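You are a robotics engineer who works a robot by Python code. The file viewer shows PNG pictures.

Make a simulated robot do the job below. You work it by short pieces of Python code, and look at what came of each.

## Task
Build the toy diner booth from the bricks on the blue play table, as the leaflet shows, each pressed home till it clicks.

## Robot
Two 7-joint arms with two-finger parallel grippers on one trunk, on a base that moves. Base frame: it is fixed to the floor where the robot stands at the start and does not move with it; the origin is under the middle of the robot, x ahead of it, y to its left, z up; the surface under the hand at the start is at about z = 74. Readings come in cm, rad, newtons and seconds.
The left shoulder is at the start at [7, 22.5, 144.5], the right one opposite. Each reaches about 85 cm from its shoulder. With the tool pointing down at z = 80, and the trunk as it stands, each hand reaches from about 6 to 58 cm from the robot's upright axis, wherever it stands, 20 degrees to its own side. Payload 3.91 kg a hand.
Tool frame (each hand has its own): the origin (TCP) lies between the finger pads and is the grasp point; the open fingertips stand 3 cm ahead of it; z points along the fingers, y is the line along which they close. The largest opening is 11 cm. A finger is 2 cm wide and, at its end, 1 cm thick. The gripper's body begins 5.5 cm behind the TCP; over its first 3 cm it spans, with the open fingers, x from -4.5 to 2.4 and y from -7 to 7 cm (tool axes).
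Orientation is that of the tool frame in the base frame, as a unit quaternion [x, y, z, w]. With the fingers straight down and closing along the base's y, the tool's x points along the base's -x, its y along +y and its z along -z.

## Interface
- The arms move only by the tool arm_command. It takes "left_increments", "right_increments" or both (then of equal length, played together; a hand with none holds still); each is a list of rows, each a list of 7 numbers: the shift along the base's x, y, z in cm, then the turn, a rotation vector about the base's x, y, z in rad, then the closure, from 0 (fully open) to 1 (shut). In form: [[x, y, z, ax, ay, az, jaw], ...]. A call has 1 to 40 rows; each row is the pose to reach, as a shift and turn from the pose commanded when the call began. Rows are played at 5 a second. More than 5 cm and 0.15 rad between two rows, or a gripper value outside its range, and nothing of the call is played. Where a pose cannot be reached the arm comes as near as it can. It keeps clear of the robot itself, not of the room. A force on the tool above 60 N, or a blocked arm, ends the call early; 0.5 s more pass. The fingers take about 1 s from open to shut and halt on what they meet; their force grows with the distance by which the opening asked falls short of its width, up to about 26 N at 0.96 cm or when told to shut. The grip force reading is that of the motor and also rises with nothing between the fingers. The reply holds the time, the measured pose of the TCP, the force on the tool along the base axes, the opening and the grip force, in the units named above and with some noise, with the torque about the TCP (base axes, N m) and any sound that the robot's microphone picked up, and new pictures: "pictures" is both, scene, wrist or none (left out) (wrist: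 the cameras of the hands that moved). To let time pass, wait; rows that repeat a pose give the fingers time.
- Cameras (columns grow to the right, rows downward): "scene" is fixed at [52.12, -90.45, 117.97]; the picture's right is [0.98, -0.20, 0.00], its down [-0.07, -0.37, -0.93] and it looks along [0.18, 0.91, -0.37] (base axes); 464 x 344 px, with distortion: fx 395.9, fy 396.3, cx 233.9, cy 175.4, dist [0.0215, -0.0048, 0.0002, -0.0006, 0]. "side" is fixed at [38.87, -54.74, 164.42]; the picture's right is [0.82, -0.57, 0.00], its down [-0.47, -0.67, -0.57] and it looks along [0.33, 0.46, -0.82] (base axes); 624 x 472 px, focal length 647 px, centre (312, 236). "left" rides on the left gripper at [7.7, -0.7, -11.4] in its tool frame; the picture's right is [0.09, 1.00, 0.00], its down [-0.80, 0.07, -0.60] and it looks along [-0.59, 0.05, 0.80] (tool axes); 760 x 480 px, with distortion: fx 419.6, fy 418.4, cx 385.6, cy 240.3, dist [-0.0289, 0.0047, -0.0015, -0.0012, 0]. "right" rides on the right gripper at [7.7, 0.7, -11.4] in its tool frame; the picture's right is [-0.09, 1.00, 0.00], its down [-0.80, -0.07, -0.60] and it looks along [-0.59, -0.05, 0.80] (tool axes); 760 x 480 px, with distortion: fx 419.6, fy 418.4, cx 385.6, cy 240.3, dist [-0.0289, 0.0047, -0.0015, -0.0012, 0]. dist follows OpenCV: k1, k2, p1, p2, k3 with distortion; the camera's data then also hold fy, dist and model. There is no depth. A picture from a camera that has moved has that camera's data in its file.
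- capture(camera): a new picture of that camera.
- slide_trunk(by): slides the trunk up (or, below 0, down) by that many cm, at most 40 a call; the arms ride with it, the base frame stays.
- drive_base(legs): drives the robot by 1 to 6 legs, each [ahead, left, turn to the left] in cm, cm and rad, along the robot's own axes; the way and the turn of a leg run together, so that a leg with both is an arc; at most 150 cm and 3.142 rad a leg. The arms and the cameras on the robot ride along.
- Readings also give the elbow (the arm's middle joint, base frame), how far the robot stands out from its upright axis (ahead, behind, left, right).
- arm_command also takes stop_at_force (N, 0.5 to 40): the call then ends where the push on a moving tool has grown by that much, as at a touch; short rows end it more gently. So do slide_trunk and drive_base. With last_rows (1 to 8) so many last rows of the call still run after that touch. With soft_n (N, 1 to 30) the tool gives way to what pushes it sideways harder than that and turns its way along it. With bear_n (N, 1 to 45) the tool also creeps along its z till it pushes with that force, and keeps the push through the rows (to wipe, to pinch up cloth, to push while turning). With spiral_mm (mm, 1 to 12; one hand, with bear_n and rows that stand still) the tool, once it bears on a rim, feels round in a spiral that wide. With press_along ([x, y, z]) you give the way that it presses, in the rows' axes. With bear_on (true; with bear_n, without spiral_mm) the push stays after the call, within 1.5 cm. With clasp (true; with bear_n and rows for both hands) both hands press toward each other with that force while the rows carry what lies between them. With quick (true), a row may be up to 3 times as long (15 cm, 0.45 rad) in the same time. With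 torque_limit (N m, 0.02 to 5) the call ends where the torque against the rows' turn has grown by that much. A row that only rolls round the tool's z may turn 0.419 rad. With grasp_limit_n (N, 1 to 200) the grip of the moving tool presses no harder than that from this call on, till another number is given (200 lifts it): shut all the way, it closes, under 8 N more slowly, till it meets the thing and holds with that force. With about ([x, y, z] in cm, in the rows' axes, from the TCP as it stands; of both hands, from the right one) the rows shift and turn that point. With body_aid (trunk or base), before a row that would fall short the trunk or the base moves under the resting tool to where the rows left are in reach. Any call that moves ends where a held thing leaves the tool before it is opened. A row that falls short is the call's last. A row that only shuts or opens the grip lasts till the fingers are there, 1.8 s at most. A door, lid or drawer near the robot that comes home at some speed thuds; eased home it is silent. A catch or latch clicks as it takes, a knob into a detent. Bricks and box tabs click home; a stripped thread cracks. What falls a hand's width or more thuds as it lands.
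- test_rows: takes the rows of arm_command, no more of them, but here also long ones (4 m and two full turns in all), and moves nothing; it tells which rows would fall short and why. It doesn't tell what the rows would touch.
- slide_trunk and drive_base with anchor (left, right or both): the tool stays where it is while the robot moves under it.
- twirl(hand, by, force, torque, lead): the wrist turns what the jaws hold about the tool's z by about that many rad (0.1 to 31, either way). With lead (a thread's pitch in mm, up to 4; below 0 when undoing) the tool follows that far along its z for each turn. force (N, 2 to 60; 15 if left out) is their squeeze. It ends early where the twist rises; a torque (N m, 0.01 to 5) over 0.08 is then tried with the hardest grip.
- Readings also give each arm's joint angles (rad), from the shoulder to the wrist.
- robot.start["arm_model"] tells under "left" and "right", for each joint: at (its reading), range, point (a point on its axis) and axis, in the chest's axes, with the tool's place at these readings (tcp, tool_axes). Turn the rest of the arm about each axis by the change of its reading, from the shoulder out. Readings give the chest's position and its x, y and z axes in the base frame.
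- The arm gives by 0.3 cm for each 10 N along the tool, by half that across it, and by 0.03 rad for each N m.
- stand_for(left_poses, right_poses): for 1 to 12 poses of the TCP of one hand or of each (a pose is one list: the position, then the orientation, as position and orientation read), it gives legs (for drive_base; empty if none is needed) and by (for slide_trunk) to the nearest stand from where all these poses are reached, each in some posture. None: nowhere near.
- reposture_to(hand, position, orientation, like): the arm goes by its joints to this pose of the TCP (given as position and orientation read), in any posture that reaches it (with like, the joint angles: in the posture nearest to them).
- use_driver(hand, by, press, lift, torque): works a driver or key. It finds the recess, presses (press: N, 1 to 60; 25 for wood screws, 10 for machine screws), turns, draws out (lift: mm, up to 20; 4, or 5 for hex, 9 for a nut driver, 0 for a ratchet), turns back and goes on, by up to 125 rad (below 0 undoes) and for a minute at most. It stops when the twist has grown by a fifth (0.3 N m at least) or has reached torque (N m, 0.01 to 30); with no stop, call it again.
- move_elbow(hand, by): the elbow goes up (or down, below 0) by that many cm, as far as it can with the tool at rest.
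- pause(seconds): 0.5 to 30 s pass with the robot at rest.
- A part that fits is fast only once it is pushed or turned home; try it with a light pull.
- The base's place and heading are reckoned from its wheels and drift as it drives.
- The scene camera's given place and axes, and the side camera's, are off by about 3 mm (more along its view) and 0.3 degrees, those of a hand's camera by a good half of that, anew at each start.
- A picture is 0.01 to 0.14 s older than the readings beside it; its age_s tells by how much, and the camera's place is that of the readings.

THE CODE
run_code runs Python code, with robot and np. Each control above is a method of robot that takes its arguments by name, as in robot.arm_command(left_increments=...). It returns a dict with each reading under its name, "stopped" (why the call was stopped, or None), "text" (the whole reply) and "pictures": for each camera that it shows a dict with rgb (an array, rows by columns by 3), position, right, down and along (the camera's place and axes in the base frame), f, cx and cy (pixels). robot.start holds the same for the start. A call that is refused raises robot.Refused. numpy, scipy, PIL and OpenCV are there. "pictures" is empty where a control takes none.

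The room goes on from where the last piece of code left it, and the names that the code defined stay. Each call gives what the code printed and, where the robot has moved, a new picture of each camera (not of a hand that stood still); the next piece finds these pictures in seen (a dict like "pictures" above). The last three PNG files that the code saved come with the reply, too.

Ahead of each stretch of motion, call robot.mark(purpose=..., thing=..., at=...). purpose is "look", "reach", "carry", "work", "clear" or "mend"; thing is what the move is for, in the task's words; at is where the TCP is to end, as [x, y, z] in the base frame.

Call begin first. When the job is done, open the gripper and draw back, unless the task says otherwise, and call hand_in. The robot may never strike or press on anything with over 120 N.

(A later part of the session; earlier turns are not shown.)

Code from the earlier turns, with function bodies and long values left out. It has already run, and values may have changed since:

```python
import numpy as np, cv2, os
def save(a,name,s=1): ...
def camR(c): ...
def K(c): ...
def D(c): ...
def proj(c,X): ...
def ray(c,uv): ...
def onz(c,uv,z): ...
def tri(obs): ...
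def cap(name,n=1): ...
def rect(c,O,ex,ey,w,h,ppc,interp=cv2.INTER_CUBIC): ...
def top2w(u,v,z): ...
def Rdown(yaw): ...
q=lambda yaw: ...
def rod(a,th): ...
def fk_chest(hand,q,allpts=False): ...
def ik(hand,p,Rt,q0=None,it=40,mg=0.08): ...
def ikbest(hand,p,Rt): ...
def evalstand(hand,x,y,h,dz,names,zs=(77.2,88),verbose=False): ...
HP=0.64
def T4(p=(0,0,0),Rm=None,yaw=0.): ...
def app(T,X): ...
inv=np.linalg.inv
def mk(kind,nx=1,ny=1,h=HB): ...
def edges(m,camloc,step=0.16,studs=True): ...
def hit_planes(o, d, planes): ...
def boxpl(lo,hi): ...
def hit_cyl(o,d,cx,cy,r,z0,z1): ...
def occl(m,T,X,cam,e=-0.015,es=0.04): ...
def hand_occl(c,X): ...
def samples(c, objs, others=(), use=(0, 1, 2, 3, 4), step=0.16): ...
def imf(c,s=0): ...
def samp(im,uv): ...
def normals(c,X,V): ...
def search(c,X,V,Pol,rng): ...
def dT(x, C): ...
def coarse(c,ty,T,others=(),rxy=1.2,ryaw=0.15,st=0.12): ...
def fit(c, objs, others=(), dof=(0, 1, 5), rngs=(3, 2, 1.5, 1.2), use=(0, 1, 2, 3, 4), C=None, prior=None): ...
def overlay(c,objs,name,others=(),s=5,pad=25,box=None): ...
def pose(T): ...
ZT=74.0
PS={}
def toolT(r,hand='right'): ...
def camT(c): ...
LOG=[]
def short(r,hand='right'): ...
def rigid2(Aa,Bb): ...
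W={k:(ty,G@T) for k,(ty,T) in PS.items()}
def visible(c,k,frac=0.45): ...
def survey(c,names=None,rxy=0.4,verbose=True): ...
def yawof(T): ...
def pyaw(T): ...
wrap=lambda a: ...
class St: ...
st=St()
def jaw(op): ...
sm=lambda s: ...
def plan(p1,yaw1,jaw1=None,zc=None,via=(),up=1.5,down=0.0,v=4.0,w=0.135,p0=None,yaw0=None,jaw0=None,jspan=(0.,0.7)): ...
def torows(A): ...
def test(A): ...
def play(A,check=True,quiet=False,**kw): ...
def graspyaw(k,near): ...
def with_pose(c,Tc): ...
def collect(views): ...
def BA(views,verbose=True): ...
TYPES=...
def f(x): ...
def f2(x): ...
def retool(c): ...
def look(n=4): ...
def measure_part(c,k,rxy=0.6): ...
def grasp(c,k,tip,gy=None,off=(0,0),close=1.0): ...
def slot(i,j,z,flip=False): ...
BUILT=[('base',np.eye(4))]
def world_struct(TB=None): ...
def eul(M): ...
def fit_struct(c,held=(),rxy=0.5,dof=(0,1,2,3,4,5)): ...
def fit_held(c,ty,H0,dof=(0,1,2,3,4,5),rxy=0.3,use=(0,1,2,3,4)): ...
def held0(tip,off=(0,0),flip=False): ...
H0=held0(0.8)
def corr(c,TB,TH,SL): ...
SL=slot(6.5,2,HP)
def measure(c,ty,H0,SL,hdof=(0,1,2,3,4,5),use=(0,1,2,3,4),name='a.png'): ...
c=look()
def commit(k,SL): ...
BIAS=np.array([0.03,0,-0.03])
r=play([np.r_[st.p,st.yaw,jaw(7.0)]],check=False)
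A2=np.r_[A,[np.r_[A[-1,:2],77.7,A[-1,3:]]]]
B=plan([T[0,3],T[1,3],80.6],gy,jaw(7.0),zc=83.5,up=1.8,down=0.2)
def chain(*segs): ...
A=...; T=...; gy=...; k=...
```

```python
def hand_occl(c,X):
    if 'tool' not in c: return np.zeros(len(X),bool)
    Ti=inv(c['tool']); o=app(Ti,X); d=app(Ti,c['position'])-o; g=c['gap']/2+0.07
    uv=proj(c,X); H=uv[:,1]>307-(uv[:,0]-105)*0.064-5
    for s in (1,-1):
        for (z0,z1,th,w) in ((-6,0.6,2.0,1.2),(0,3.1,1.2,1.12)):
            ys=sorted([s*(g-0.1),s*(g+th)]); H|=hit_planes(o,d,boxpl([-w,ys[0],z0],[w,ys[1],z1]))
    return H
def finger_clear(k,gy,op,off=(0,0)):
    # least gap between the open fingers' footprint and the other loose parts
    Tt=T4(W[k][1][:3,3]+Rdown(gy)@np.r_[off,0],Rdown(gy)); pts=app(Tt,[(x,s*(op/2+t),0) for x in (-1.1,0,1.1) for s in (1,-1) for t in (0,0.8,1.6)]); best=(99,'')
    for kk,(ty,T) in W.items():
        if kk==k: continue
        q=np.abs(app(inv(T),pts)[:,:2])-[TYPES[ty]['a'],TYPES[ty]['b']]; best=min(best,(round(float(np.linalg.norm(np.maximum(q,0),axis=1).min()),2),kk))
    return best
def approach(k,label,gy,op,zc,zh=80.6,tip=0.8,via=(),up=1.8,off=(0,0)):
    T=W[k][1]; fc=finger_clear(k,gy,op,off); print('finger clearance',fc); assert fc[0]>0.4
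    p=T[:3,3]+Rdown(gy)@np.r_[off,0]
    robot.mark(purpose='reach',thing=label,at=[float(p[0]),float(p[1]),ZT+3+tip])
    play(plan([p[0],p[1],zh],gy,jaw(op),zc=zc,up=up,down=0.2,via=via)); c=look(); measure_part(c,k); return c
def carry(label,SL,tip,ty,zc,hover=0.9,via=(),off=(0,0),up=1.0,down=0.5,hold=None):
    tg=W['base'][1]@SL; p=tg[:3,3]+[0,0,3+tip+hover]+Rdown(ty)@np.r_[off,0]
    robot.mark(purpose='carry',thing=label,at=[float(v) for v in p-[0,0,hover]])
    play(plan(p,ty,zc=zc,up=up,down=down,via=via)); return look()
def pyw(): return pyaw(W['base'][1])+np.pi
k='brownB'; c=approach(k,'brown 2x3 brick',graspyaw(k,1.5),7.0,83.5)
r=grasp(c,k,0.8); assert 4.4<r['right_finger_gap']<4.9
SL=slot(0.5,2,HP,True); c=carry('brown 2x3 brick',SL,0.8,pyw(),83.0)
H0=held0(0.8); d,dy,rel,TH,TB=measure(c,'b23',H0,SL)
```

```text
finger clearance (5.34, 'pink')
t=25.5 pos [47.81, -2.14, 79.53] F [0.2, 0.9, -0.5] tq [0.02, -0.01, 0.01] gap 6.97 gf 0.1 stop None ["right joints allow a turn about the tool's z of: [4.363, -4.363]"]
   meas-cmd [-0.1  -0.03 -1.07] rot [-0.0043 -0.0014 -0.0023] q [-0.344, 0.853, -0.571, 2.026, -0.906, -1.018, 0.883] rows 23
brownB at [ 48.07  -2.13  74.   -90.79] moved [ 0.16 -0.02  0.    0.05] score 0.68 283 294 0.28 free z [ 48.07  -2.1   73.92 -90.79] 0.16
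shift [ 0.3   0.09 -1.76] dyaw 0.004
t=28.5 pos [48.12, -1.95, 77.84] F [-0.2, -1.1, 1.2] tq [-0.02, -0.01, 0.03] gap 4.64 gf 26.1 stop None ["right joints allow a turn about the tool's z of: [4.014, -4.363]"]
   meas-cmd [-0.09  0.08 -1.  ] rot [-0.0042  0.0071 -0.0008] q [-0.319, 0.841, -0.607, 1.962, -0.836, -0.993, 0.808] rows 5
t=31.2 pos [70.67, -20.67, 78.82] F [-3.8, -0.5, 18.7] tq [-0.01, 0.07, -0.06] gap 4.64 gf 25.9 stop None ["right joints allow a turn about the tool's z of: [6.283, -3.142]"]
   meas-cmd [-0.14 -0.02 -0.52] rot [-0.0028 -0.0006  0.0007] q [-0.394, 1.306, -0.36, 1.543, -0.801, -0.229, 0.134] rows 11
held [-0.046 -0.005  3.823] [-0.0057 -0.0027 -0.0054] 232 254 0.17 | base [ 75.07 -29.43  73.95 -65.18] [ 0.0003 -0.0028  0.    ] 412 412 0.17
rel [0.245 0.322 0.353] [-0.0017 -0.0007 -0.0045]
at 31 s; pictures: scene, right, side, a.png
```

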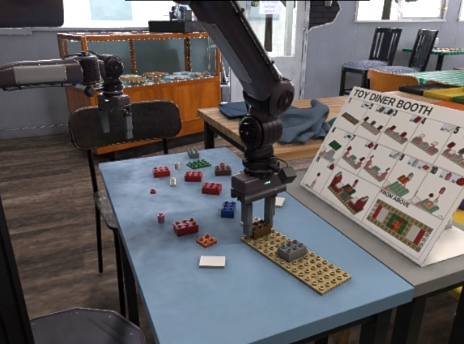

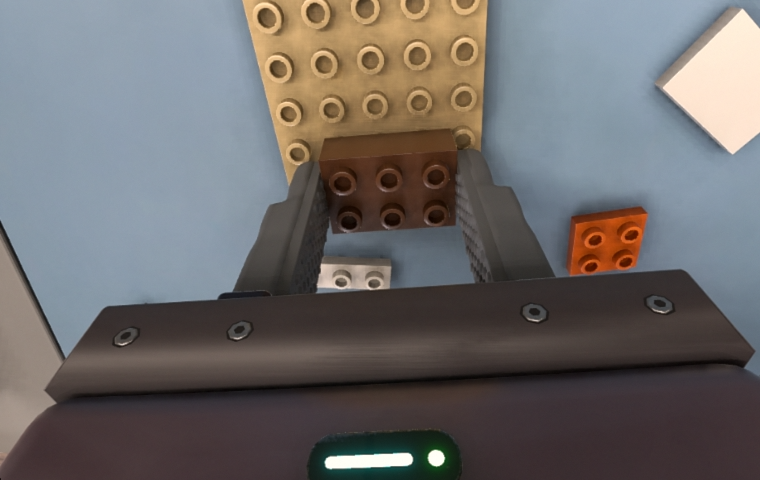

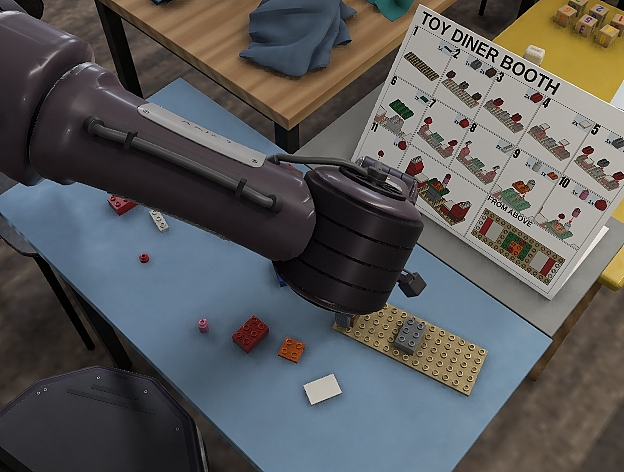

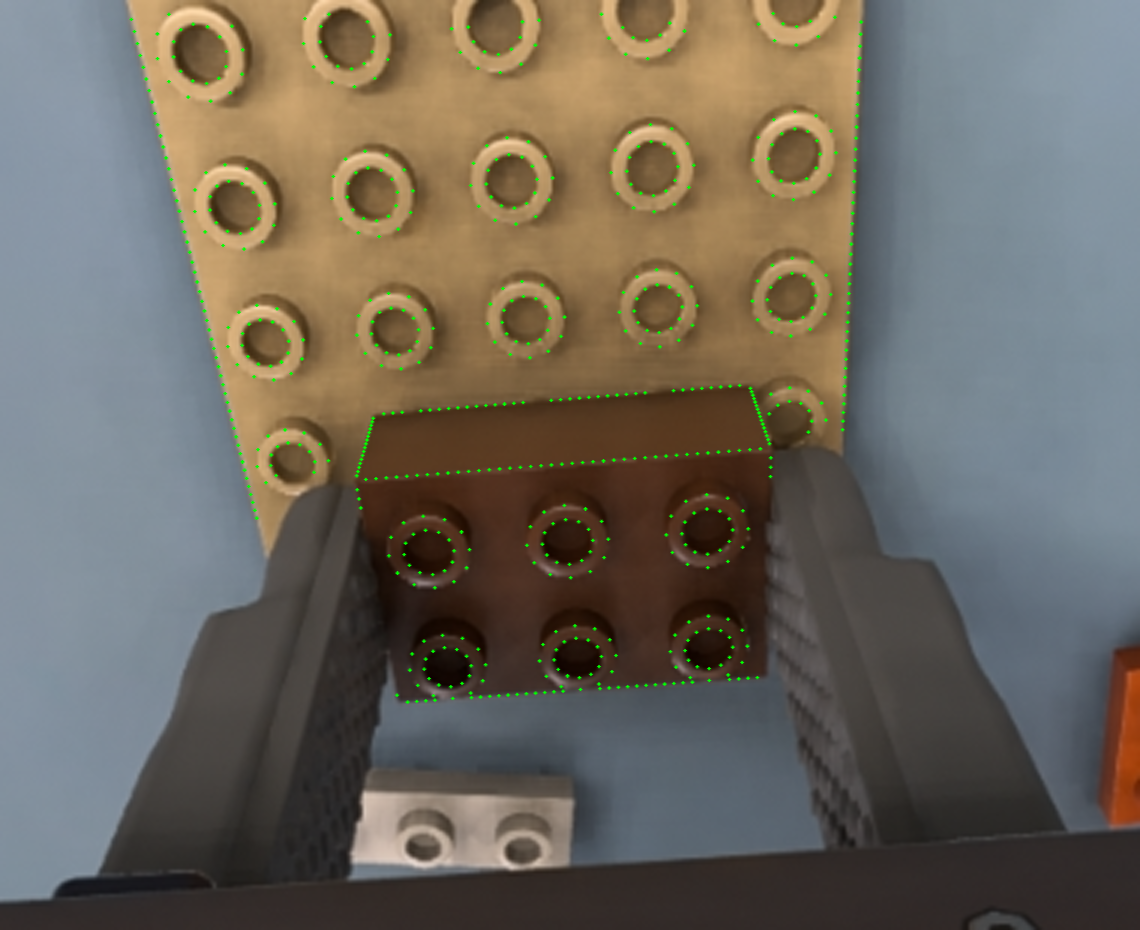

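```python
st.p=st.p+[-0.09,0.02,-1.04]
_play=play
def play(A,**kw):
    r=_play(A,**kw)
    if np.linalg.norm(r['right_wrist_force'])<2.6 and not r['stopped']:
        e=np.array(r['right_position'])-st.p
        st.p=st.p+(e if np.linalg.norm(e)>0.35 else 0.25*e)
    return r
robot.mark(purpose='mend',thing='brown 2x3 brick',at=[float(v) for v in np.array(st.r['right_position'])+[d[0],d[1],0.3]])
p0=st.p.copy(); dd=d+T4(yaw=pyaw(TB@SL))[:3,:3]@BIAS; dd[:2]+=[-0.05,0]
r=play([np.r_[p0+[0,0,0.75],st.yaw,1],np.r_[p0+[dd[0]*.5,dd[1]*.5,0.95],st.yaw+dy/2,1],np.r_[p0+[dd[0],dd[1],0.85],st.yaw+dy,1]],check=False)
c=look(); d,dy,rel,TH,TB=measure(c,'b23',H0,SL,name=None)
```

```text
t=32.0 pos [71.05, -20.69, 79.05] F [-0.3, 0.3, -0.6] tq [0.02, 0.02, 0.01] gap 4.64 gf 25.7 stop None ["right joints allow a turn about the tool's z of: [6.283, -3.142]"]
   meas-cmd [-0.  -0.  -0.1] rot [ 0.0006 -0.0028 -0.0055] q [-0.412, 1.326, -0.351, 1.559, -0.792, -0.218, 0.15] rows 3
held [-0.046 -0.007  3.823] [-0.0062 -0.003  -0.0058] 227 254 0.15 | base [ 75.19 -29.42  74.02 -65.27] [-0.0026 -0.0067  0.    ] 416 420 0.18
rel [0.104 0.088 0.577] [-0.0037 -0.0072 -0.0043]
at 32 s; pictures: scene, side
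```

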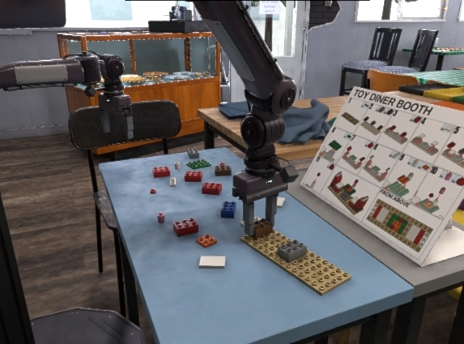

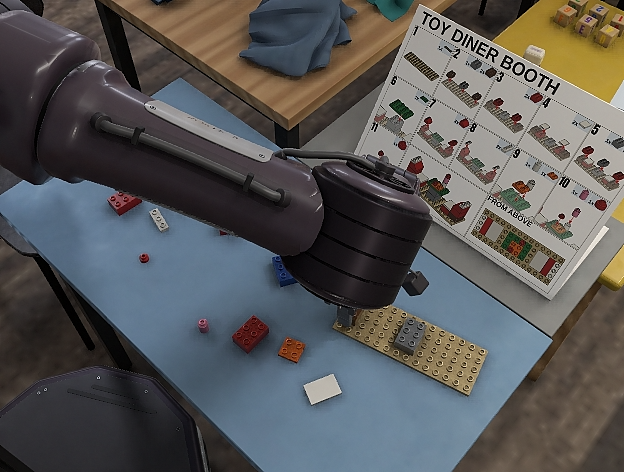

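```python
def lower(d,dy,TB,SL,zt=0.12,bias=None):
    b=BIAS if bias is None else np.array(bias)
    Rz=T4(yaw=st.yaw)[:3,:3]; dd=d+Rz@b; p0=st.p.copy(); dz=dd[2]+zt
    return play([np.r_[p0+[dd[0],dd[1],dz*f],st.yaw+dy,st.jaw] for f in (0.0,0.4,0.8,1.0)],check=False)
def press(label,rel,F=25,d=None):
    # plain rows: down to the seat, and on by the arm's give for F newtons
    f0=max(st.r['right_wrist_force'][2],0); depth=(rel[2,3]-BIAS[2])+(F-f0)*0.029; p0=st.p.copy()
    robot.mark(purpose='work',thing=label,at=[float(v) for v in np.array(st.r['right_position'])-[0,0,rel[2,3]]])
    r=play([np.r_[p0-[0,0,depth*f],st.yaw,st.jaw] for f in (0.3,0.6,0.85,1.0)],check=False); return r
robot.mark(purpose='carry',thing='brown 2x3 brick',at=[float(v) for v in st.p+d])
r=lower(d,dy,TB,SL)
c=look(); d,dy,rel,TH,TB=measure(c,'b23',H0,SL,name=None)
if np.hypot(*(rel[:2,3]-BIAS[:2]))<0.09 and rel[2,3]<0.33:
    r=press('brown 2x3 brick',rel); c=look(); d,dy,rel,TH,TB=measure(c,'b23',H0,SL,name=None)
```

```text
t=32.8 pos [71.24, -20.83, 78.85] F [1.7, -2.6, 6.6] tq [-0.04, 0.08, 0.03] gap 4.64 gf 25.6 stop None ["right joints allow a turn about the tool's z of: [6.283, -3.142]"]
   meas-cmd [ 0.08 -0.11  0.21] rot [-0.0034  0.0021  0.0008] q [-0.387, 1.309, -0.36, 1.536, -0.805, -0.22, 0.124] rows 4
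held [-0.045 -0.004  3.817] [-0.0056 -0.0043 -0.0057] 230 254 0.16 | base [ 75.24 -29.5   74.06 -65.18] [-0.0038 -0.006   0.    ] 425 427 0.17
rel [-0.063 -0.049  0.366] [-0.0005 -0.0081  0.0046]
at 33 s; pictures: scene, side
```

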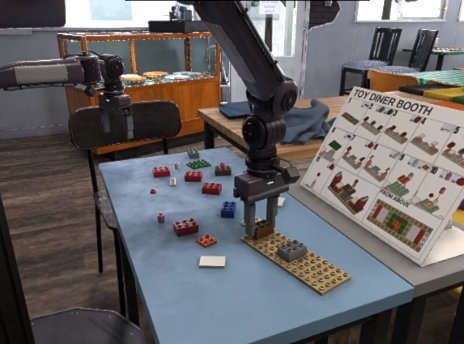

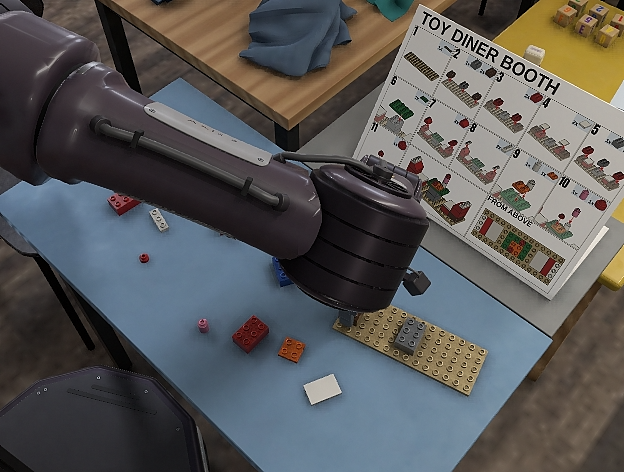

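```python
def nudge(d,dy,gain=1.3,dz=0.0,bias=None):
    b=BIAS if bias is None else np.array(bias)
    dd=(d+T4(yaw=st.yaw)[:3,:3]@b)*gain; dd[2]=dz; p0=st.p.copy()
    return play([np.r_[p0+dd*f,st.yaw+dy*f,st.jaw] for f in (0.5,1.0)],check=False)
r=nudge(d,dy)
c=look(); d,dy,rel,TH,TB=measure(c,'b23',H0,SL,name=None)
if np.hypot(*(rel[:2,3]-BIAS[:2]))<0.09 and rel[2,3]<0.32:
    r=press('brown 2x3 brick',rel); c=look(); d,dy,rel,TH,TB=measure(c,'b23',H0,SL,name=None)
```

```text
t=33.4 pos [71.2, -20.81, 78.84] F [2.6, -2.1, 6.1] tq [-0.01, 0.07, 0.04] gap 4.64 gf 26.4 stop None ["right joints allow a turn about the tool's z of: [6.283, -3.142]"]
   meas-cmd [ 0.15 -0.17  0.2 ] rot [-0.0034  0.0021 -0.0035] q [-0.387, 1.309, -0.358, 1.538, -0.808, -0.222, 0.133] rows 2
held [-0.043 -0.005  3.816] [-0.0056 -0.0037 -0.0057] 232 254 0.17 | base [ 75.06 -29.46  74.07 -65.62] [-0.0046 -0.0039  0.    ] 424 427 0.19
rel [-0.066 -0.047  0.37 ] [-0.0004 -0.0074  0.0027]
at 33 s; pictures: scene, side
```

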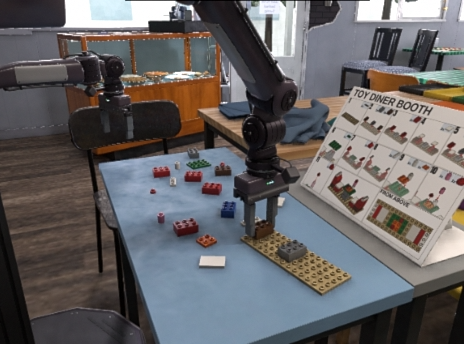

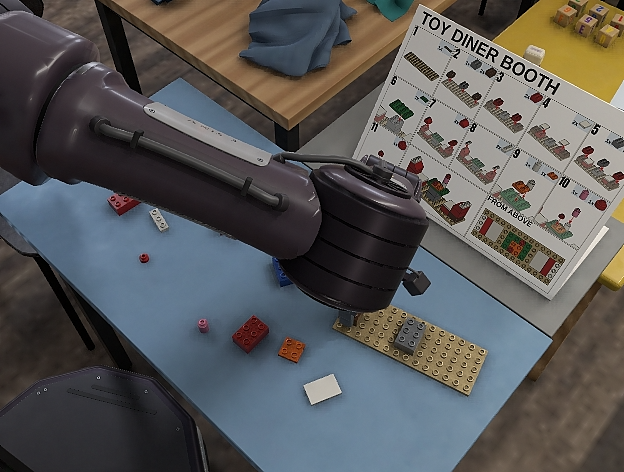

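```python
def relparts(c,TB,names):
    for k in names:
        ty,T=W[k]; T2,sc=coarse(c,ty,T,rxy=0.6,ryaw=0,st=0.08); M,inf=fit(c,[(ty,T2)]); print(k,pose(M@T2),'in plate frame',pose(inv(T4(np.r_[TB[:2,3],ZT],yaw=pyaw(TB)))@M@T2),'at start',pose(inv(PS['base'][1])@PS[k][1]),inf['med'])
relparts(c,TB,['orange','tileA'])
S=cap('side',4); 
ob=world_struct(PS['base'][1]); M,inf=fit(S,ob,rngs=(2,1.5,1)); print('side: plate',pose(M@PS['base'][1]),'start',pose(PS['base'][1]))
for dof in ((0,1,2,5),(0,1,2,3,4,5)):
    TBx,inf=fit_struct(c,[('b23',TH)],dof=dof); print(np.round((inv(TBx@SL)@TH)[:3,3],3),inf['med'])
overlay(c,world_struct(TB)+[('b23',TH)],'a.png',s=4,box=(240,0,540,250));
print([l['text'].split('\n')[-1] for l in LOG[-3:]])
```

```text
orange [ 59.71 -20.15  74.   -60.66] in plate frame [-14.81 -10.14   0.     4.95] at start [-14.67  -9.8    0.     4.99] 0.19
tileA [  59.6   -27.91   74.   -104.18] in plate frame [ -7.79 -13.44   0.   -38.57] at start [ -7.62 -13.09   0.   -38.96] 0.22
side: plate [ 75.63 -28.03  74.   -64.06] start [ 75.32 -28.03  74.   -64.02]
[-0.066 -0.047  0.353] 0.19
[-0.066 -0.047  0.37 ] 0.18
['chest axes: [[0.7685, 0.6399, -0.0019], [-0.6399, 0.7685, 0.0015], [0.0024, 0.0001, 1.0]]', 'chest axes: [[0.7686, 0.6397, -0.0018], [-0.6397, 0.7686, 0.0013], [0.0022, 0.0001, 1.0]]', 'chest axes: [[0.7685, 0.6398, -0.0019], [-0.6398, 0.7685, 0.0015], [0.0024, 0.0001, 1.0]]']
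at 33 s; pictures: a.png
```

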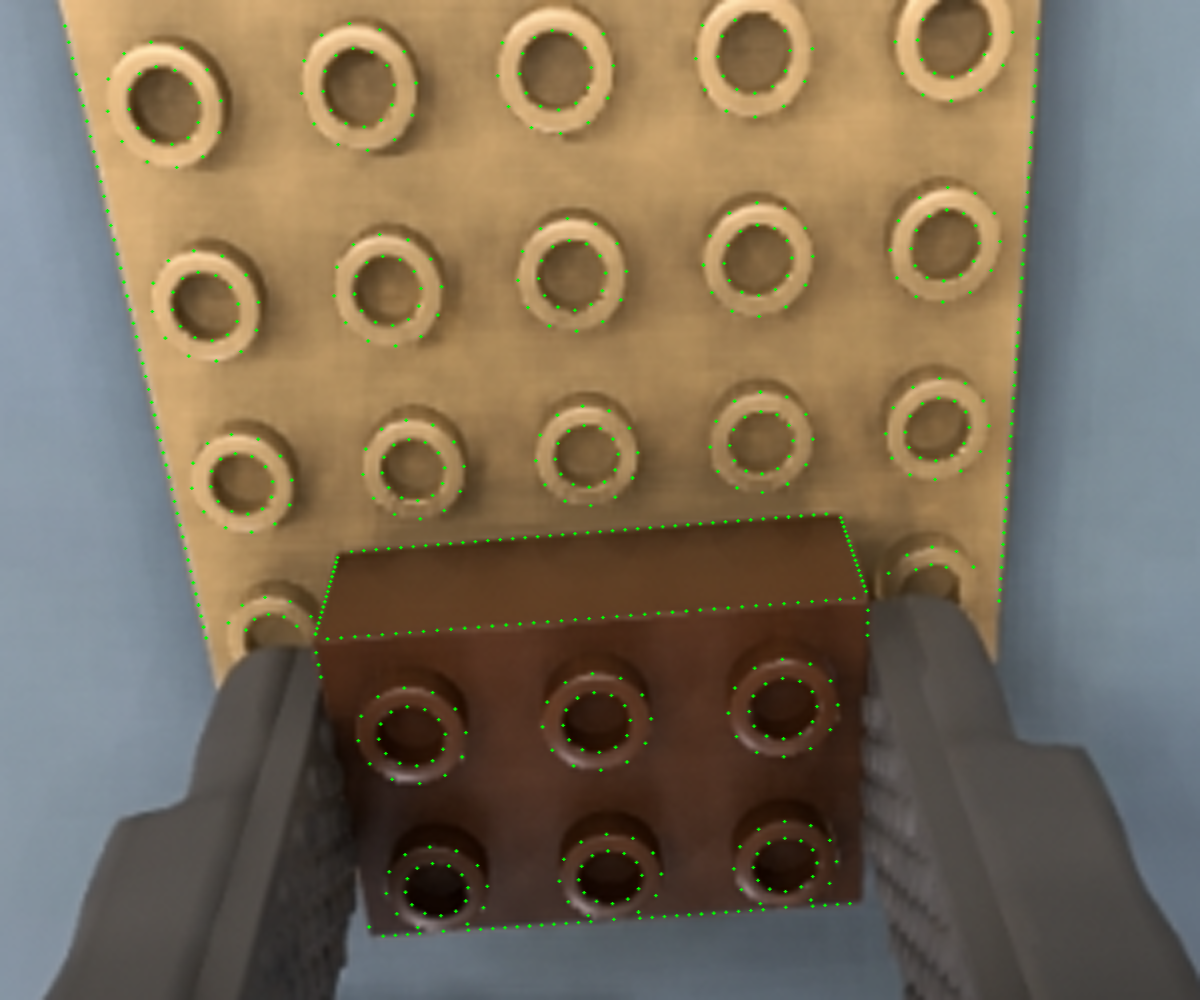

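```python
robot.mark(purpose='mend',thing='brown 2x3 brick',at=[float(v) for v in st.p])
p0=st.p.copy()
r=play([np.r_[p0+[0,0,z],st.yaw,1] for z in (0.5,0.9,0.7,0.47)],check=False)
c=look(); d,dy,rel,TH,TB=measure(c,'b23',H0,SL,name=None)
```

```text
t=34.6 pos [71.05, -20.59, 78.93] F [-0.5, -0.6, -0.1] tq [-0.04, 0.0, -0.03] gap 4.64 gf 25.5 stop None ["right joints allow a turn about the tool's z of: [6.283, -3.142]"]
   meas-cmd [-0.    0.05 -0.18] rot [-0.0023  0.0038 -0.0035] q [-0.398, 1.318, -0.354, 1.552, -0.805, -0.222, 0.147] rows 4
held [-4.10e-02 -3.00e-03  3.81e+00] [-0.0049 -0.0039 -0.0056] 235 254 0.16 | base [ 75.17 -29.38  74.03 -65.14] [-0.0012 -0.0043  0.    ] 420 420 0.19
rel [ 0.092 -0.015  0.552] [ 0.0016 -0.0071 -0.0044]
at 35 s; pictures: scene, side
```

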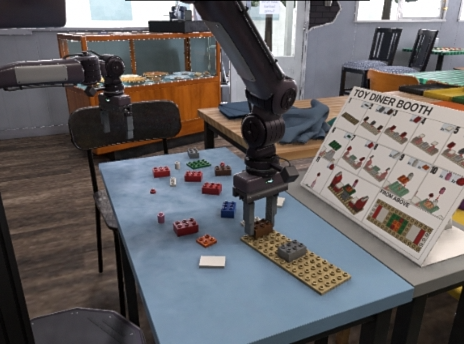

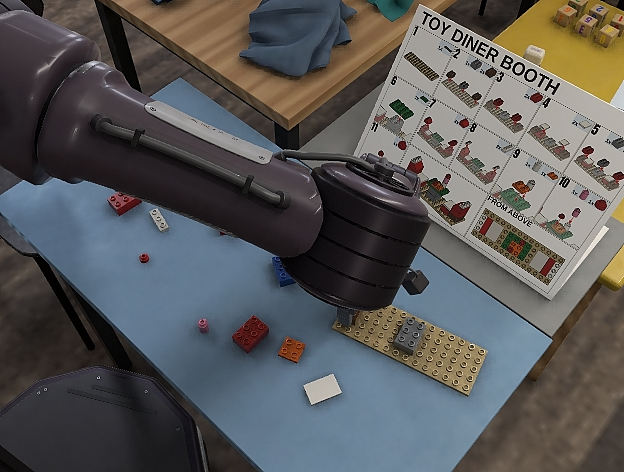

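```python
def lower(d,dy,zt=0.12,gain=0.7,bias=None,n=5):
    b=BIAS if bias is None else np.array(bias)
    dd=d+T4(yaw=st.yaw)[:3,:3]@b; p0=st.p.copy(); dz=dd[2]+zt; dd=dd*gain
    return play([np.r_[p0+[dd[0]*min(1,2.5*f),dd[1]*min(1,2.5*f),dz*f],st.yaw+dy*gain*min(1,2.5*f),st.jaw] for f in np.arange(1,n+1)/n],check=False)
robot.mark(purpose='carry',thing='brown 2x3 brick',at=[float(v) for v in st.p+d])
r=lower(d,dy,gain=0.6)
c=look(); d,dy,rel,TH,TB=measure(c,'b23',H0,SL,name=None)
if np.hypot(*(rel[:2,3]-BIAS[:2]))<0.09 and rel[2,3]<0.32:
    r=press('brown 2x3 brick',rel); c=look(); d,dy,rel,TH,TB=measure(c,'b23',H0,SL,name=None)
```

```text
t=35.7 pos [71.15, -20.71, 78.65] F [0.0, 0.5, 3.3] tq [0.01, 0.05, -0.01] gap 4.64 gf 25.9 stop None ["right joints allow a turn about the tool's z of: [6.283, -3.142]"]
   meas-cmd [ 0.09 -0.05  0.05] rot [-0.0023  0.0038 -0.0062] q [-0.386, 1.306, -0.36, 1.538, -0.808, -0.223, 0.133] rows 5
held [-0.046 -0.004  3.819] [-0.0058 -0.0037 -0.0055] 232 254 0.16 | base [ 75.08 -29.46  73.98 -65.49] [-0.0031 -0.0054  0.    ] 421 422 0.18
rel [0.056 0.    0.279] [ 0.0017 -0.0077  0.0005]
t=36.8 pos [71.08, -20.77, 78.25] F [-2.3, -0.8, 18.7] tq [0.08, 0.08, -0.07] gap 4.64 gf 26.0 stop None ["right joints allow a turn about the tool's z of: [6.283, -3.142]", 'heard: click']
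   meas-cmd [ 0.02 -0.11  0.59] rot [-0.0023  0.0038 -0.0045] q [-0.361, 1.283, -0.37, 1.51, -0.817, -0.227, 0.108] rows 4
held [-5.000e-02 -2.000e-03  3.821e+00] [-0.005  -0.0052 -0.0051] 232 254 0.17 | base [ 75.1  -29.53  74.02 -65.43] [-0.0043 -0.0046  0.    ] 420 421 0.19
rel [ 0.058  0.    -0.057] [ 0.0019 -0.011   0.002 ]
at 37 s; pictures: scene, right, side
```

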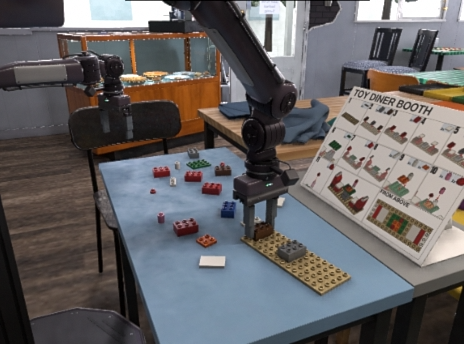

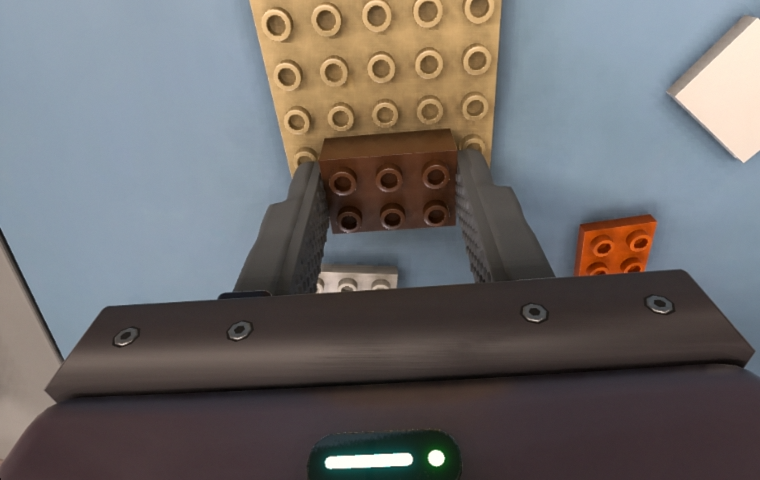

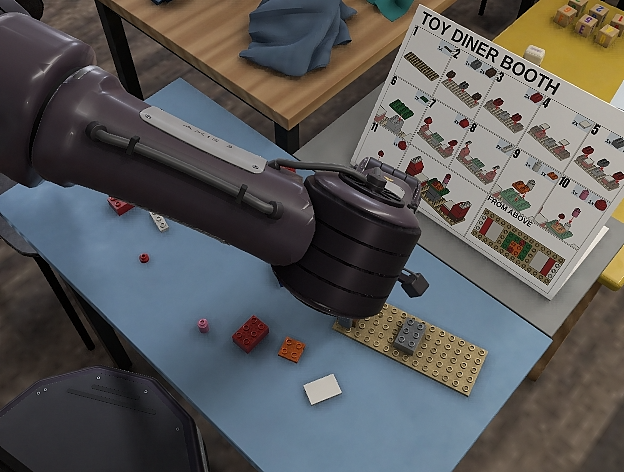

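```python
commit('brownB',SL); BIAS=np.array([0.045,0,-0.04])
def release(label,op):
    f=max(st.r['right_wrist_force'][2],0); up=max(f*0.029-0.03,0)
    robot.mark(purpose='clear',thing=label,at=[float(v) for v in st.p+[0,0,up]])
    p=st.p+[0,0,up]
    return play([np.r_[p,st.yaw,st.jaw],np.r_[p,st.yaw,jaw(op)]],check=False)
def carry(label,SL,tip,ty,zc,hover=0.85,via=(),off=(0,0),up=1.0,down=1.0):
    tg=W['base'][1]@SL; p=tg[:3,3]+[0,0,3+tip+hover]+Rdown(ty)@np.r_[off,0]
    robot.mark(purpose='carry',thing=label,at=[float(v) for v in p-[0,0,hover]])
    A=plan(p+[0,0,0.3],ty,zc=zc,up=up,down=down-0.3,via=via); A=np.r_[A,[np.r_[p+[0,0,0.1],A[-1,3:]],np.r_[p,A[-1,3:]]]]
    play(A); return look()
release('brown 2x3 brick',7.0)
k='brownA'; c=approach(k,'brown 2x3 brick',graspyaw(k,1.5),7.0,83.5)
r=grasp(c,k,0.8); assert 4.4<r['right_finger_gap']<4.9
SL=slot(12.5,2,HP,True); c=carry('brown 2x3 brick',SL,0.8,pyw(),83.5,hover=0.95)
H0=held0(0.8); d,dy,rel,TH,TB=measure(c,'b23',H0,SL)
```

```text
t=38.0 pos [71.12, -20.69, 77.99] F [-0.7, 0.3, -0.3] tq [0.0, -0.03, -0.03] gap 6.94 gf 0.1 stop None ["right joints allow a turn about the tool's z of: [6.283, -3.142]"]
   meas-cmd [ 0.06 -0.03 -0.19] rot [-0.0023  0.0038 -0.0045] q [-0.367, 1.283, -0.37, 1.517, -0.812, -0.23, 0.112] rows 2
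finger clearance (1.62, 'redB')
t=41.3 pos [70.03, 16.8, 80.55] F [-0.9, -0.4, -0.7] tq [-0.02, 0.0, 0.05] gap 6.94 gf 0.1 stop None ["right joints allow a turn about the tool's z of: [4.538, -4.887]"]
   meas-cmd [-0.01 -0.17 -0.05] rot [-0.0014  0.0015 -0.004 ] q [0.681, 0.492, -0.915, 1.103, -1.269, -0.712, 0.997] rows 14
brownA at [ 70.25  16.91  74.   -93.69] moved [ 0.21 -0.06  0.    0.06] score 0.70 282 294 0.33 free z [ 70.27  16.97  73.86 -93.67] 0.18
shift [ 0.25  0.06 -2.77] dyaw 0.005
t=43.5 pos [70.34, 17.01, 77.95] F [-0.3, -0.1, -0.7] tq [-0.01, 0.0, 0.0] gap 4.64 gf 26.4 stop None ["right joints allow a turn about the tool's z of: [4.363, -4.712]"]
   meas-cmd [0.05 0.03 0.13] rot [-0.0042  0.0015  0.001 ] q [0.681, 0.456, -0.949, 0.998, -1.169, -0.689, 0.894] rows 5
t=48.6 pos [79.11, -38.34, 79.35] F [-0.5, 0.3, 0.5] tq [0.01, 0.02, 0.02] gap 4.64 gf 26.3 stop None ["right joints allow a turn about the tool's z of: [6.283, -2.967]"]
   meas-cmd [ 0.02 -0.08 -0.04] rot [-0.0067  0.0043 -0.0041] q [0.016, 1.368, -0.904, 0.935, -0.703, 0.288, -0.127] rows 20
held [-0.114  0.004  3.902] [ 0.0007 -0.0076  0.0004] 247 256 0.15 | base [ 75.18 -29.45  73.98 -65.52] [-0.0024  0.0005 -0.    ] 343 344 0.19
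rel [0.031 0.14  0.848] [ 0.0056 -0.0058 -0.0032]
at 49 s; pictures: scene, right, side, a.png
```

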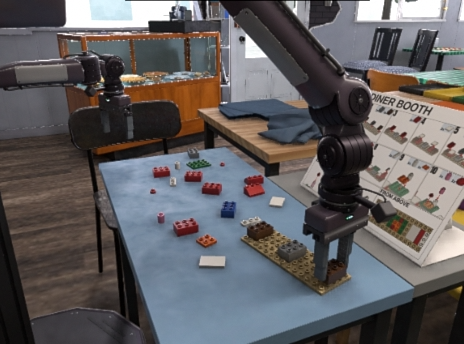

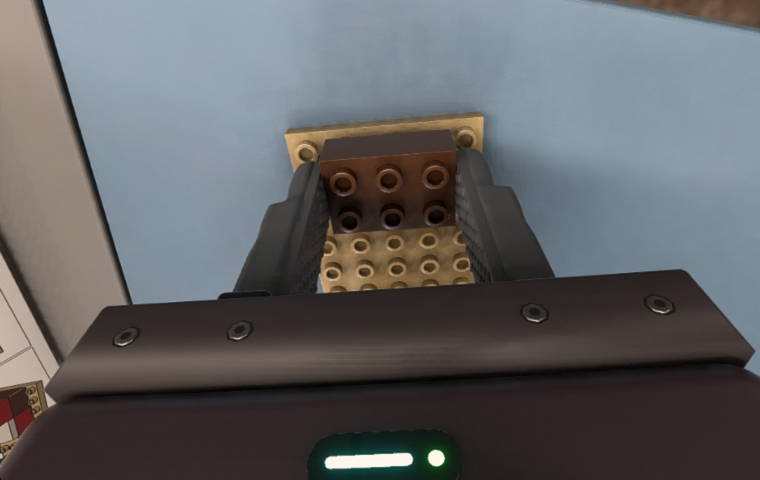

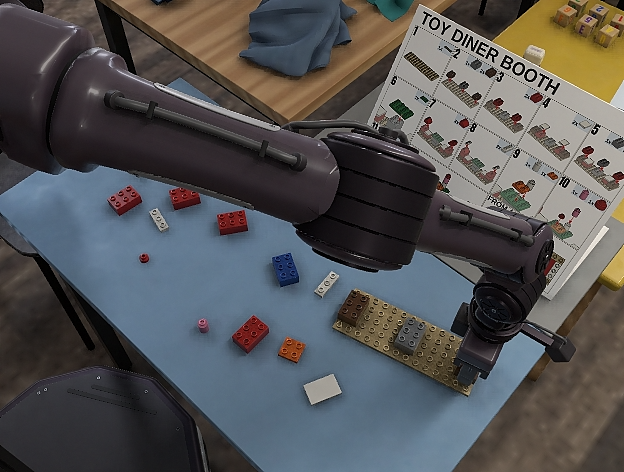

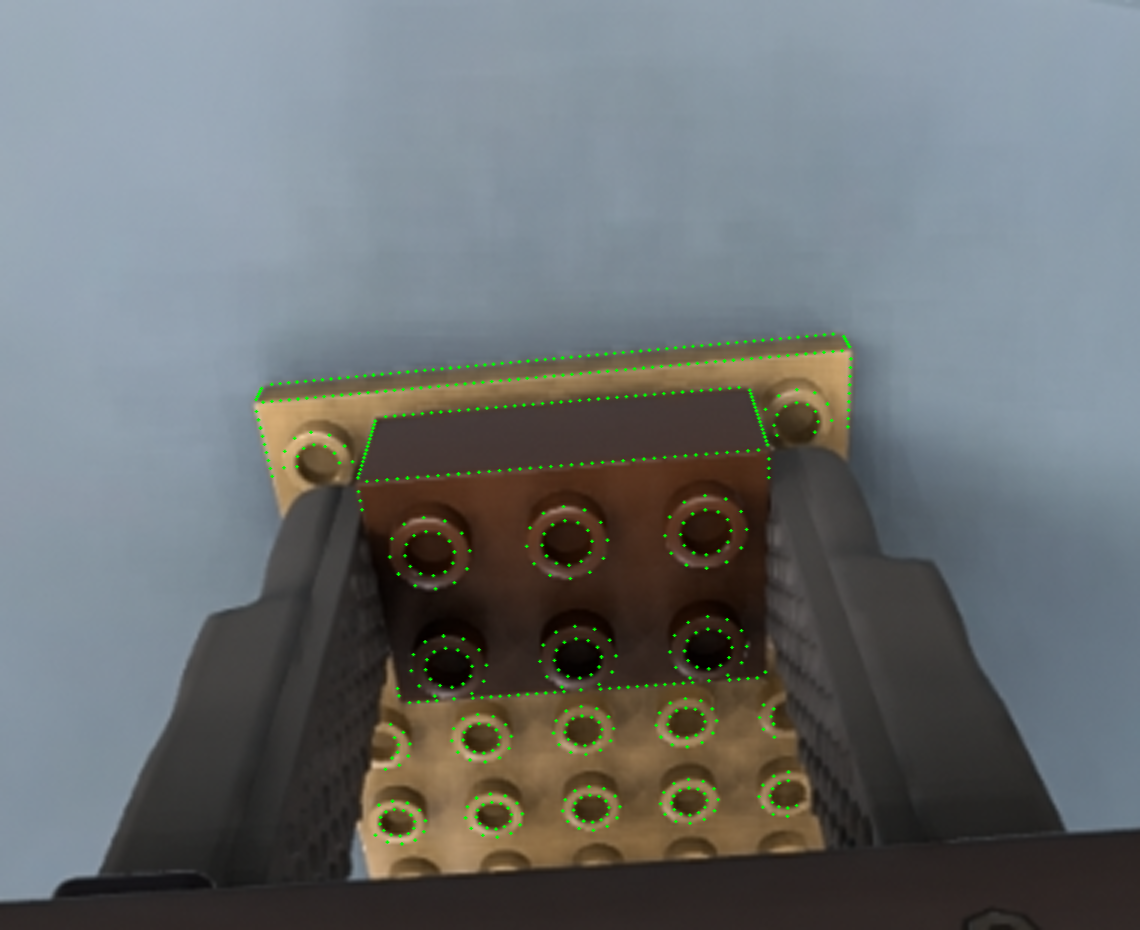

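```python
def release(label,op):
    f=max(st.r['right_wrist_force'][2],0); up=f*0.035+0.03
    robot.mark(purpose='clear',thing=label,at=[float(v) for v in st.p+[0,0,up]])
    p=st.p+[0,0,up]
    return play([np.r_[p,st.yaw,st.jaw],np.r_[p,st.yaw,jaw(op)]],check=False)
def seat(label,ty,H0,SL,m,F=27,bias=None,hdof=(0,1,2,3,4,5),use=(0,1,2,3,4),tol=0.055,dopress=True):
    global c
    b=BIAS if bias is None else np.array(bias); d,dy,rel,TH,TB=m
    err=lambda rel:np.hypot(*(rel[:2,3]-b[:2]))
    def again():
        global c
        c=look(); return measure(c,ty,inv(c['tool'])@c['tool']@Hh,SL,hdof=hdof,use=use,name=None)
    Hh=H0; rd=TYPES[ty]['kind']=='round'
    for it in range(3):
        if err(rel)<tol and (rd or abs(dy)<0.012): break
        zt=max(min(0.62,rel[2,3]-b[2]-0.04),0.5)
        lower(d,0 if rd else dy,zt=zt,gain=0.9,bias=b,n=3 if it==0 else 2); d,dy,rel,TH,TB=again()
    if err(rel)>0.09: print('NOT ALIGNED'); return d,dy,rel,TH,TB
    lower(d,0 if rd else dy,zt=0.14,gain=0.6,bias=b,n=4); d,dy,rel,TH,TB=again()
    if not (err(rel)<0.08 and rel[2,3]-b[2]<0.37): print('NOT ENTERED'); return d,dy,rel,TH,TB
    if dopress:
        r=press(label,rel,F); print('HEARD',r.get('heard')); d,dy,rel,TH,TB=again()
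    return d,dy,rel,TH,TB
m=seat('brown 2x3 brick','b23',H0,SL,(d,dy,rel,TH,TB)); print(st.r['right_elbow'])
```

```text
t=49.5 pos [79.19, -38.31, 79.21] F [0.0, 0.0, -1.0] tq [-0.01, -0.01, 0.03] gap 4.64 gf 26.1 stop None ["right joints allow a turn about the tool's z of: [6.283, -2.967]"]
   meas-cmd [-0.01 -0.09  0.1 ] rot [-0.0051  0.0032  0.0002] q [0.033, 1.356, -0.909, 0.915, -0.714, 0.288, -0.15] rows 3
held [-1.190e-01  3.000e-03  3.905e+00] [ 0.0002 -0.009   0.0001] 246 256 0.15 | base [ 75.14 -29.49  73.9  -65.25] [-0.0004 -0.0025  0.    ] 336 340 0.19
rel [-0.025  0.027  0.716] [ 0.0073 -0.0071 -0.0001]
t=50.0 pos [79.21, -37.98, 79.13] F [-0.1, 0.5, -0.2] tq [0.01, -0.01, -0.03] gap 4.64 gf 26.1 stop None ["right joints allow a turn about the tool's z of: [6.283, -3.142]"]
   meas-cmd [0.01 0.19 0.13] rot [-0.004   0.0049  0.0001] q [0.038, 1.351, -0.909, 0.913, -0.717, 0.284, -0.154] rows 2
held [-0.112  0.006  3.899] [ 0.001  -0.0077  0.0005] 241 256 0.15 | base [ 75.22 -29.34  73.96 -65.57] [-0.0009 -0.0019  0.    ] 337 343 0.17
rel [ 0.129 -0.03   0.589] [ 0.0074 -0.0074  0.0052]
t=50.6 pos [79.23, -38.14, 79.0] F [0.5, 0.3, -0.6] tq [0.03, -0.03, -0.02] gap 4.64 gf 25.6 stop None ["right joints allow a turn about the tool's z of: [6.283, -3.142]"]
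   meas-cmd [0.02 0.07 0.01] rot [ 0.0022  0.0034 -0.0025] q [0.033, 1.347, -0.908, 0.901, -0.712, 0.298, -0.152] rows 2
held [-0.12   0.008  3.905] [ 0.0016 -0.0085  0.0003] 246 256 0.16 | base [ 75.26 -29.4   74.   -65.73] [ 0.0019 -0.0037 -0.    ] 337 341 0.17
rel [0.089 0.014 0.454] [ 0.0071 -0.0129  0.0001]
t=51.5 pos [79.14, -38.28, 78.86] F [1.0, -1.4, 2.9] tq [-0.02, -0.01, 0.02] gap 4.64 gf 25.6 stop None ["right joints allow a turn about the tool's z of: [6.283, -3.142]"]
   meas-cmd [-0.09 -0.07  0.22] rot [ 0.0028  0.0006 -0.0025] q [0.044, 1.337, -0.911, 0.885, -0.717, 0.297, -0.162] rows 4
held [-0.116  0.008  3.9  ] [ 0.0018 -0.0088  0.0008] 248 256 0.15 | base [ 75.21 -29.46  73.98 -65.74] [-0.0024 -0.0049  0.    ] 297 302 0.17
rel [0.025 0.006 0.316] [ 0.005  -0.0163  0.0007]
t=52.7 pos [79.2, -38.21, 78.58] F [-4.9, 0.9, 20.2] tq [0.03, 0.08, -0.02] gap 4.64 gf 25.9 stop None ["right joints allow a turn about the tool's z of: [6.283, -3.142]", 'heard: click']
   meas-cmd [-0.03 -0.    0.99] rot [ 0.0028  0.0006 -0.0025] q [0.087, 1.297, -0.925, 0.819, -0.742, 0.302, -0.206] rows 4
HEARD click
held [-0.128  0.004  3.886] [-0.0004 -0.0106 -0.0006] 246 257 0.17 | base [ 75.24 -29.42  74.   -65.74] [-0.0017 -0.0033  0.    ] 252 255 0.19
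rel [ 0.041 -0.003 -0.033] [ 0.0031 -0.0166 -0.0005]
[58.36, -32.58, 124.13]
at 53 s; pictures: scene, right, side
```

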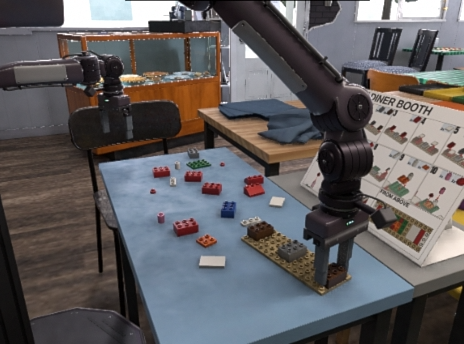

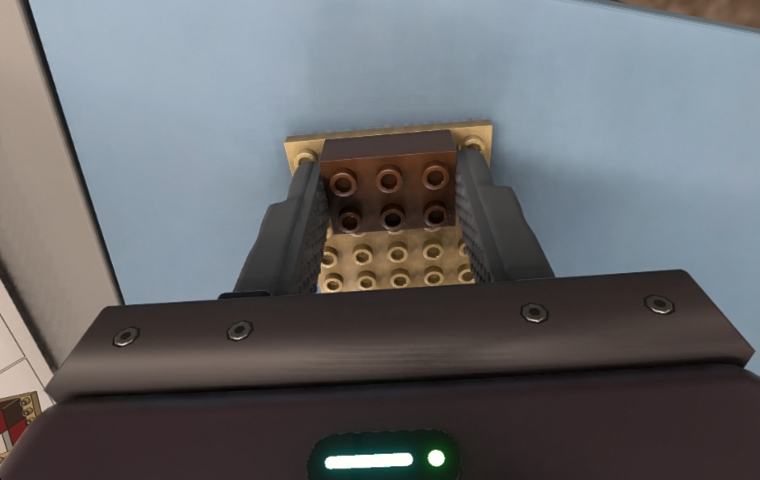

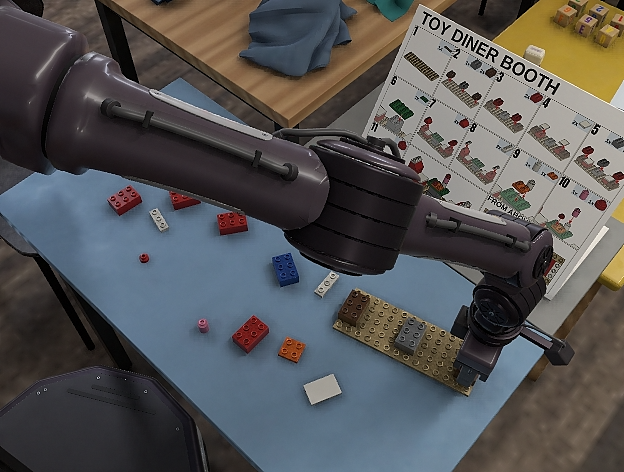

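```python
commit('brownA',SL)
def release(label,op):
    f=max(st.r['right_wrist_force'][2],0); defl=st.r['right_position'][2]-st.p[2]; up=float(np.clip(defl,f*0.03,f*0.055+0.05))+0.02
    robot.mark(purpose='clear',thing=label,at=[float(v) for v in st.p+[0,0,up]])
    p=st.p+[0,0,up]
    return play([np.r_[p,st.yaw,st.jaw],np.r_[p,st.yaw,jaw(op)]],check=False)
def measure_part(c,k,rxy=0.6):
    ty,T=W[k]; rd=TYPES[ty]['kind']=='round'; oth=[v for kk,v in W.items() if kk!=k and np.linalg.norm(v[1][:3,3]-T[:3,3])<8]
    T2,sc=coarse(c,ty,T,oth,rxy=rxy,ryaw=0 if rd else 0.04,st=0.08)
    M,inf=fit(c,[(ty,T2)],oth,dof=(0,1) if rd else (0,1,5)); T3=M@T2
    M,inf2=fit(c,[(ty,T3)],oth,dof=(0,1,2) if rd else (0,1,2,5),rngs=(1.5,1.2))
    print(k,'at',pose(T3),'moved',np.round(pose(T3)-pose(T),2),'score %.2f'%sc,inf['n'],inf['N'],inf['med'],'free z',pose(M@T3),inf2['med'])
    assert inf2['med']<0.4 and inf2['n']>0.6*inf2['N']
    W[k]=(ty,T3); return T3
release('brown 2x3 brick',7.0)
k='redD'; c=approach(k,'red 2x3 brick',graspyaw(k,1.5),7.0,83.0)
r=grasp(c,k,0.8); assert 4.4<r['right_finger_gap']<4.9
SL=slot(10.5,2,HP,True); c=carry('red 2x3 brick',slot(10.5-0.3/1.6,2,HP,True),0.8,pyw(),83.5,hover=1.0,down=1.8)
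H0=held0(0.8); m=measure(c,'b23',H0,SL)
```

```text
t=53.5 pos [79.17, -38.23, 78.61] F [0.4, 0.1, 0.4] tq [-0.01, 0.0, -0.03] gap 6.93 gf 0.1 stop None ["right joints allow a turn about the tool's z of: [6.283, -3.142]"]
   meas-cmd [-0.06 -0.02  0.01] rot [ 0.0022  0.0034 -0.0025] q [0.049, 1.33, -0.911, 0.874, -0.723, 0.295, -0.169] rows 2
finger clearance (3.17, 'orange')
t=56.9 pos [55.97, -14.78, 80.49] F [0.0, -0.3, -0.2] tq [-0.04, 0.0, -0.04] gap 6.93 gf 0.0 stop None ["right joints allow a turn about the tool's z of: [2.269, -3.665]"]
   meas-cmd [ 0.14  0.04 -0.11] rot [-0.0025 -0.0031  0.0015] q [-0.164, 1.466, -0.951, 2.032, -0.527, -0.517, 0.677] rows 12
redD at [ 56.11 -14.74  74.   -76.98] moved [0.28 0.08 0.   0.12] score 0.73 284 294 0.3 free z [ 56.11 -14.68  73.88 -76.97] 0.2
shift [ 0.16  0.08 -2.74] dyaw 0.001
t=59.2 pos [56.16, -14.86, 77.86] F [-0.8, 0.1, 1.5] tq [0.0, -0.06, 0.02] gap 4.63 gf 25.3 stop None ["right joints allow a turn about the tool's z of: [2.443, -3.665]"]
   meas-cmd [ 0.13 -0.13  0.03] rot [-0.0075  0.0034  0.0004] q [-0.161, 1.381, -0.958, 1.936, -0.515, -0.515, 0.616] rows 5
t=62.9 pos [77.73, -34.95, 79.4] F [0.4, 0.2, -0.1] tq [0.01, 0.02, -0.02] gap 4.63 gf 25.9 stop None ["right joints allow a turn about the tool's z of: [6.283, -2.967]"]
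   meas-cmd [-0.02  0.03 -0.04] rot [-0.0017  0.0011 -0.0032] q [-0.084, 1.419, -0.833, 1.114, -0.661, 0.211, -0.017] rows 14
held [-0.012  0.03   3.925] [ 0.0091 -0.0069  0.0061] 243 256 0.19 | base [ 75.34 -29.45  73.97 -65.68] [ 0.0003 -0.0029  0.    ] 682 716 0.24
rel [0.375 0.11  0.853] [ 0.0127 -0.0065  0.0011]
at 63 s; pictures: scene, right, side, a.png
```

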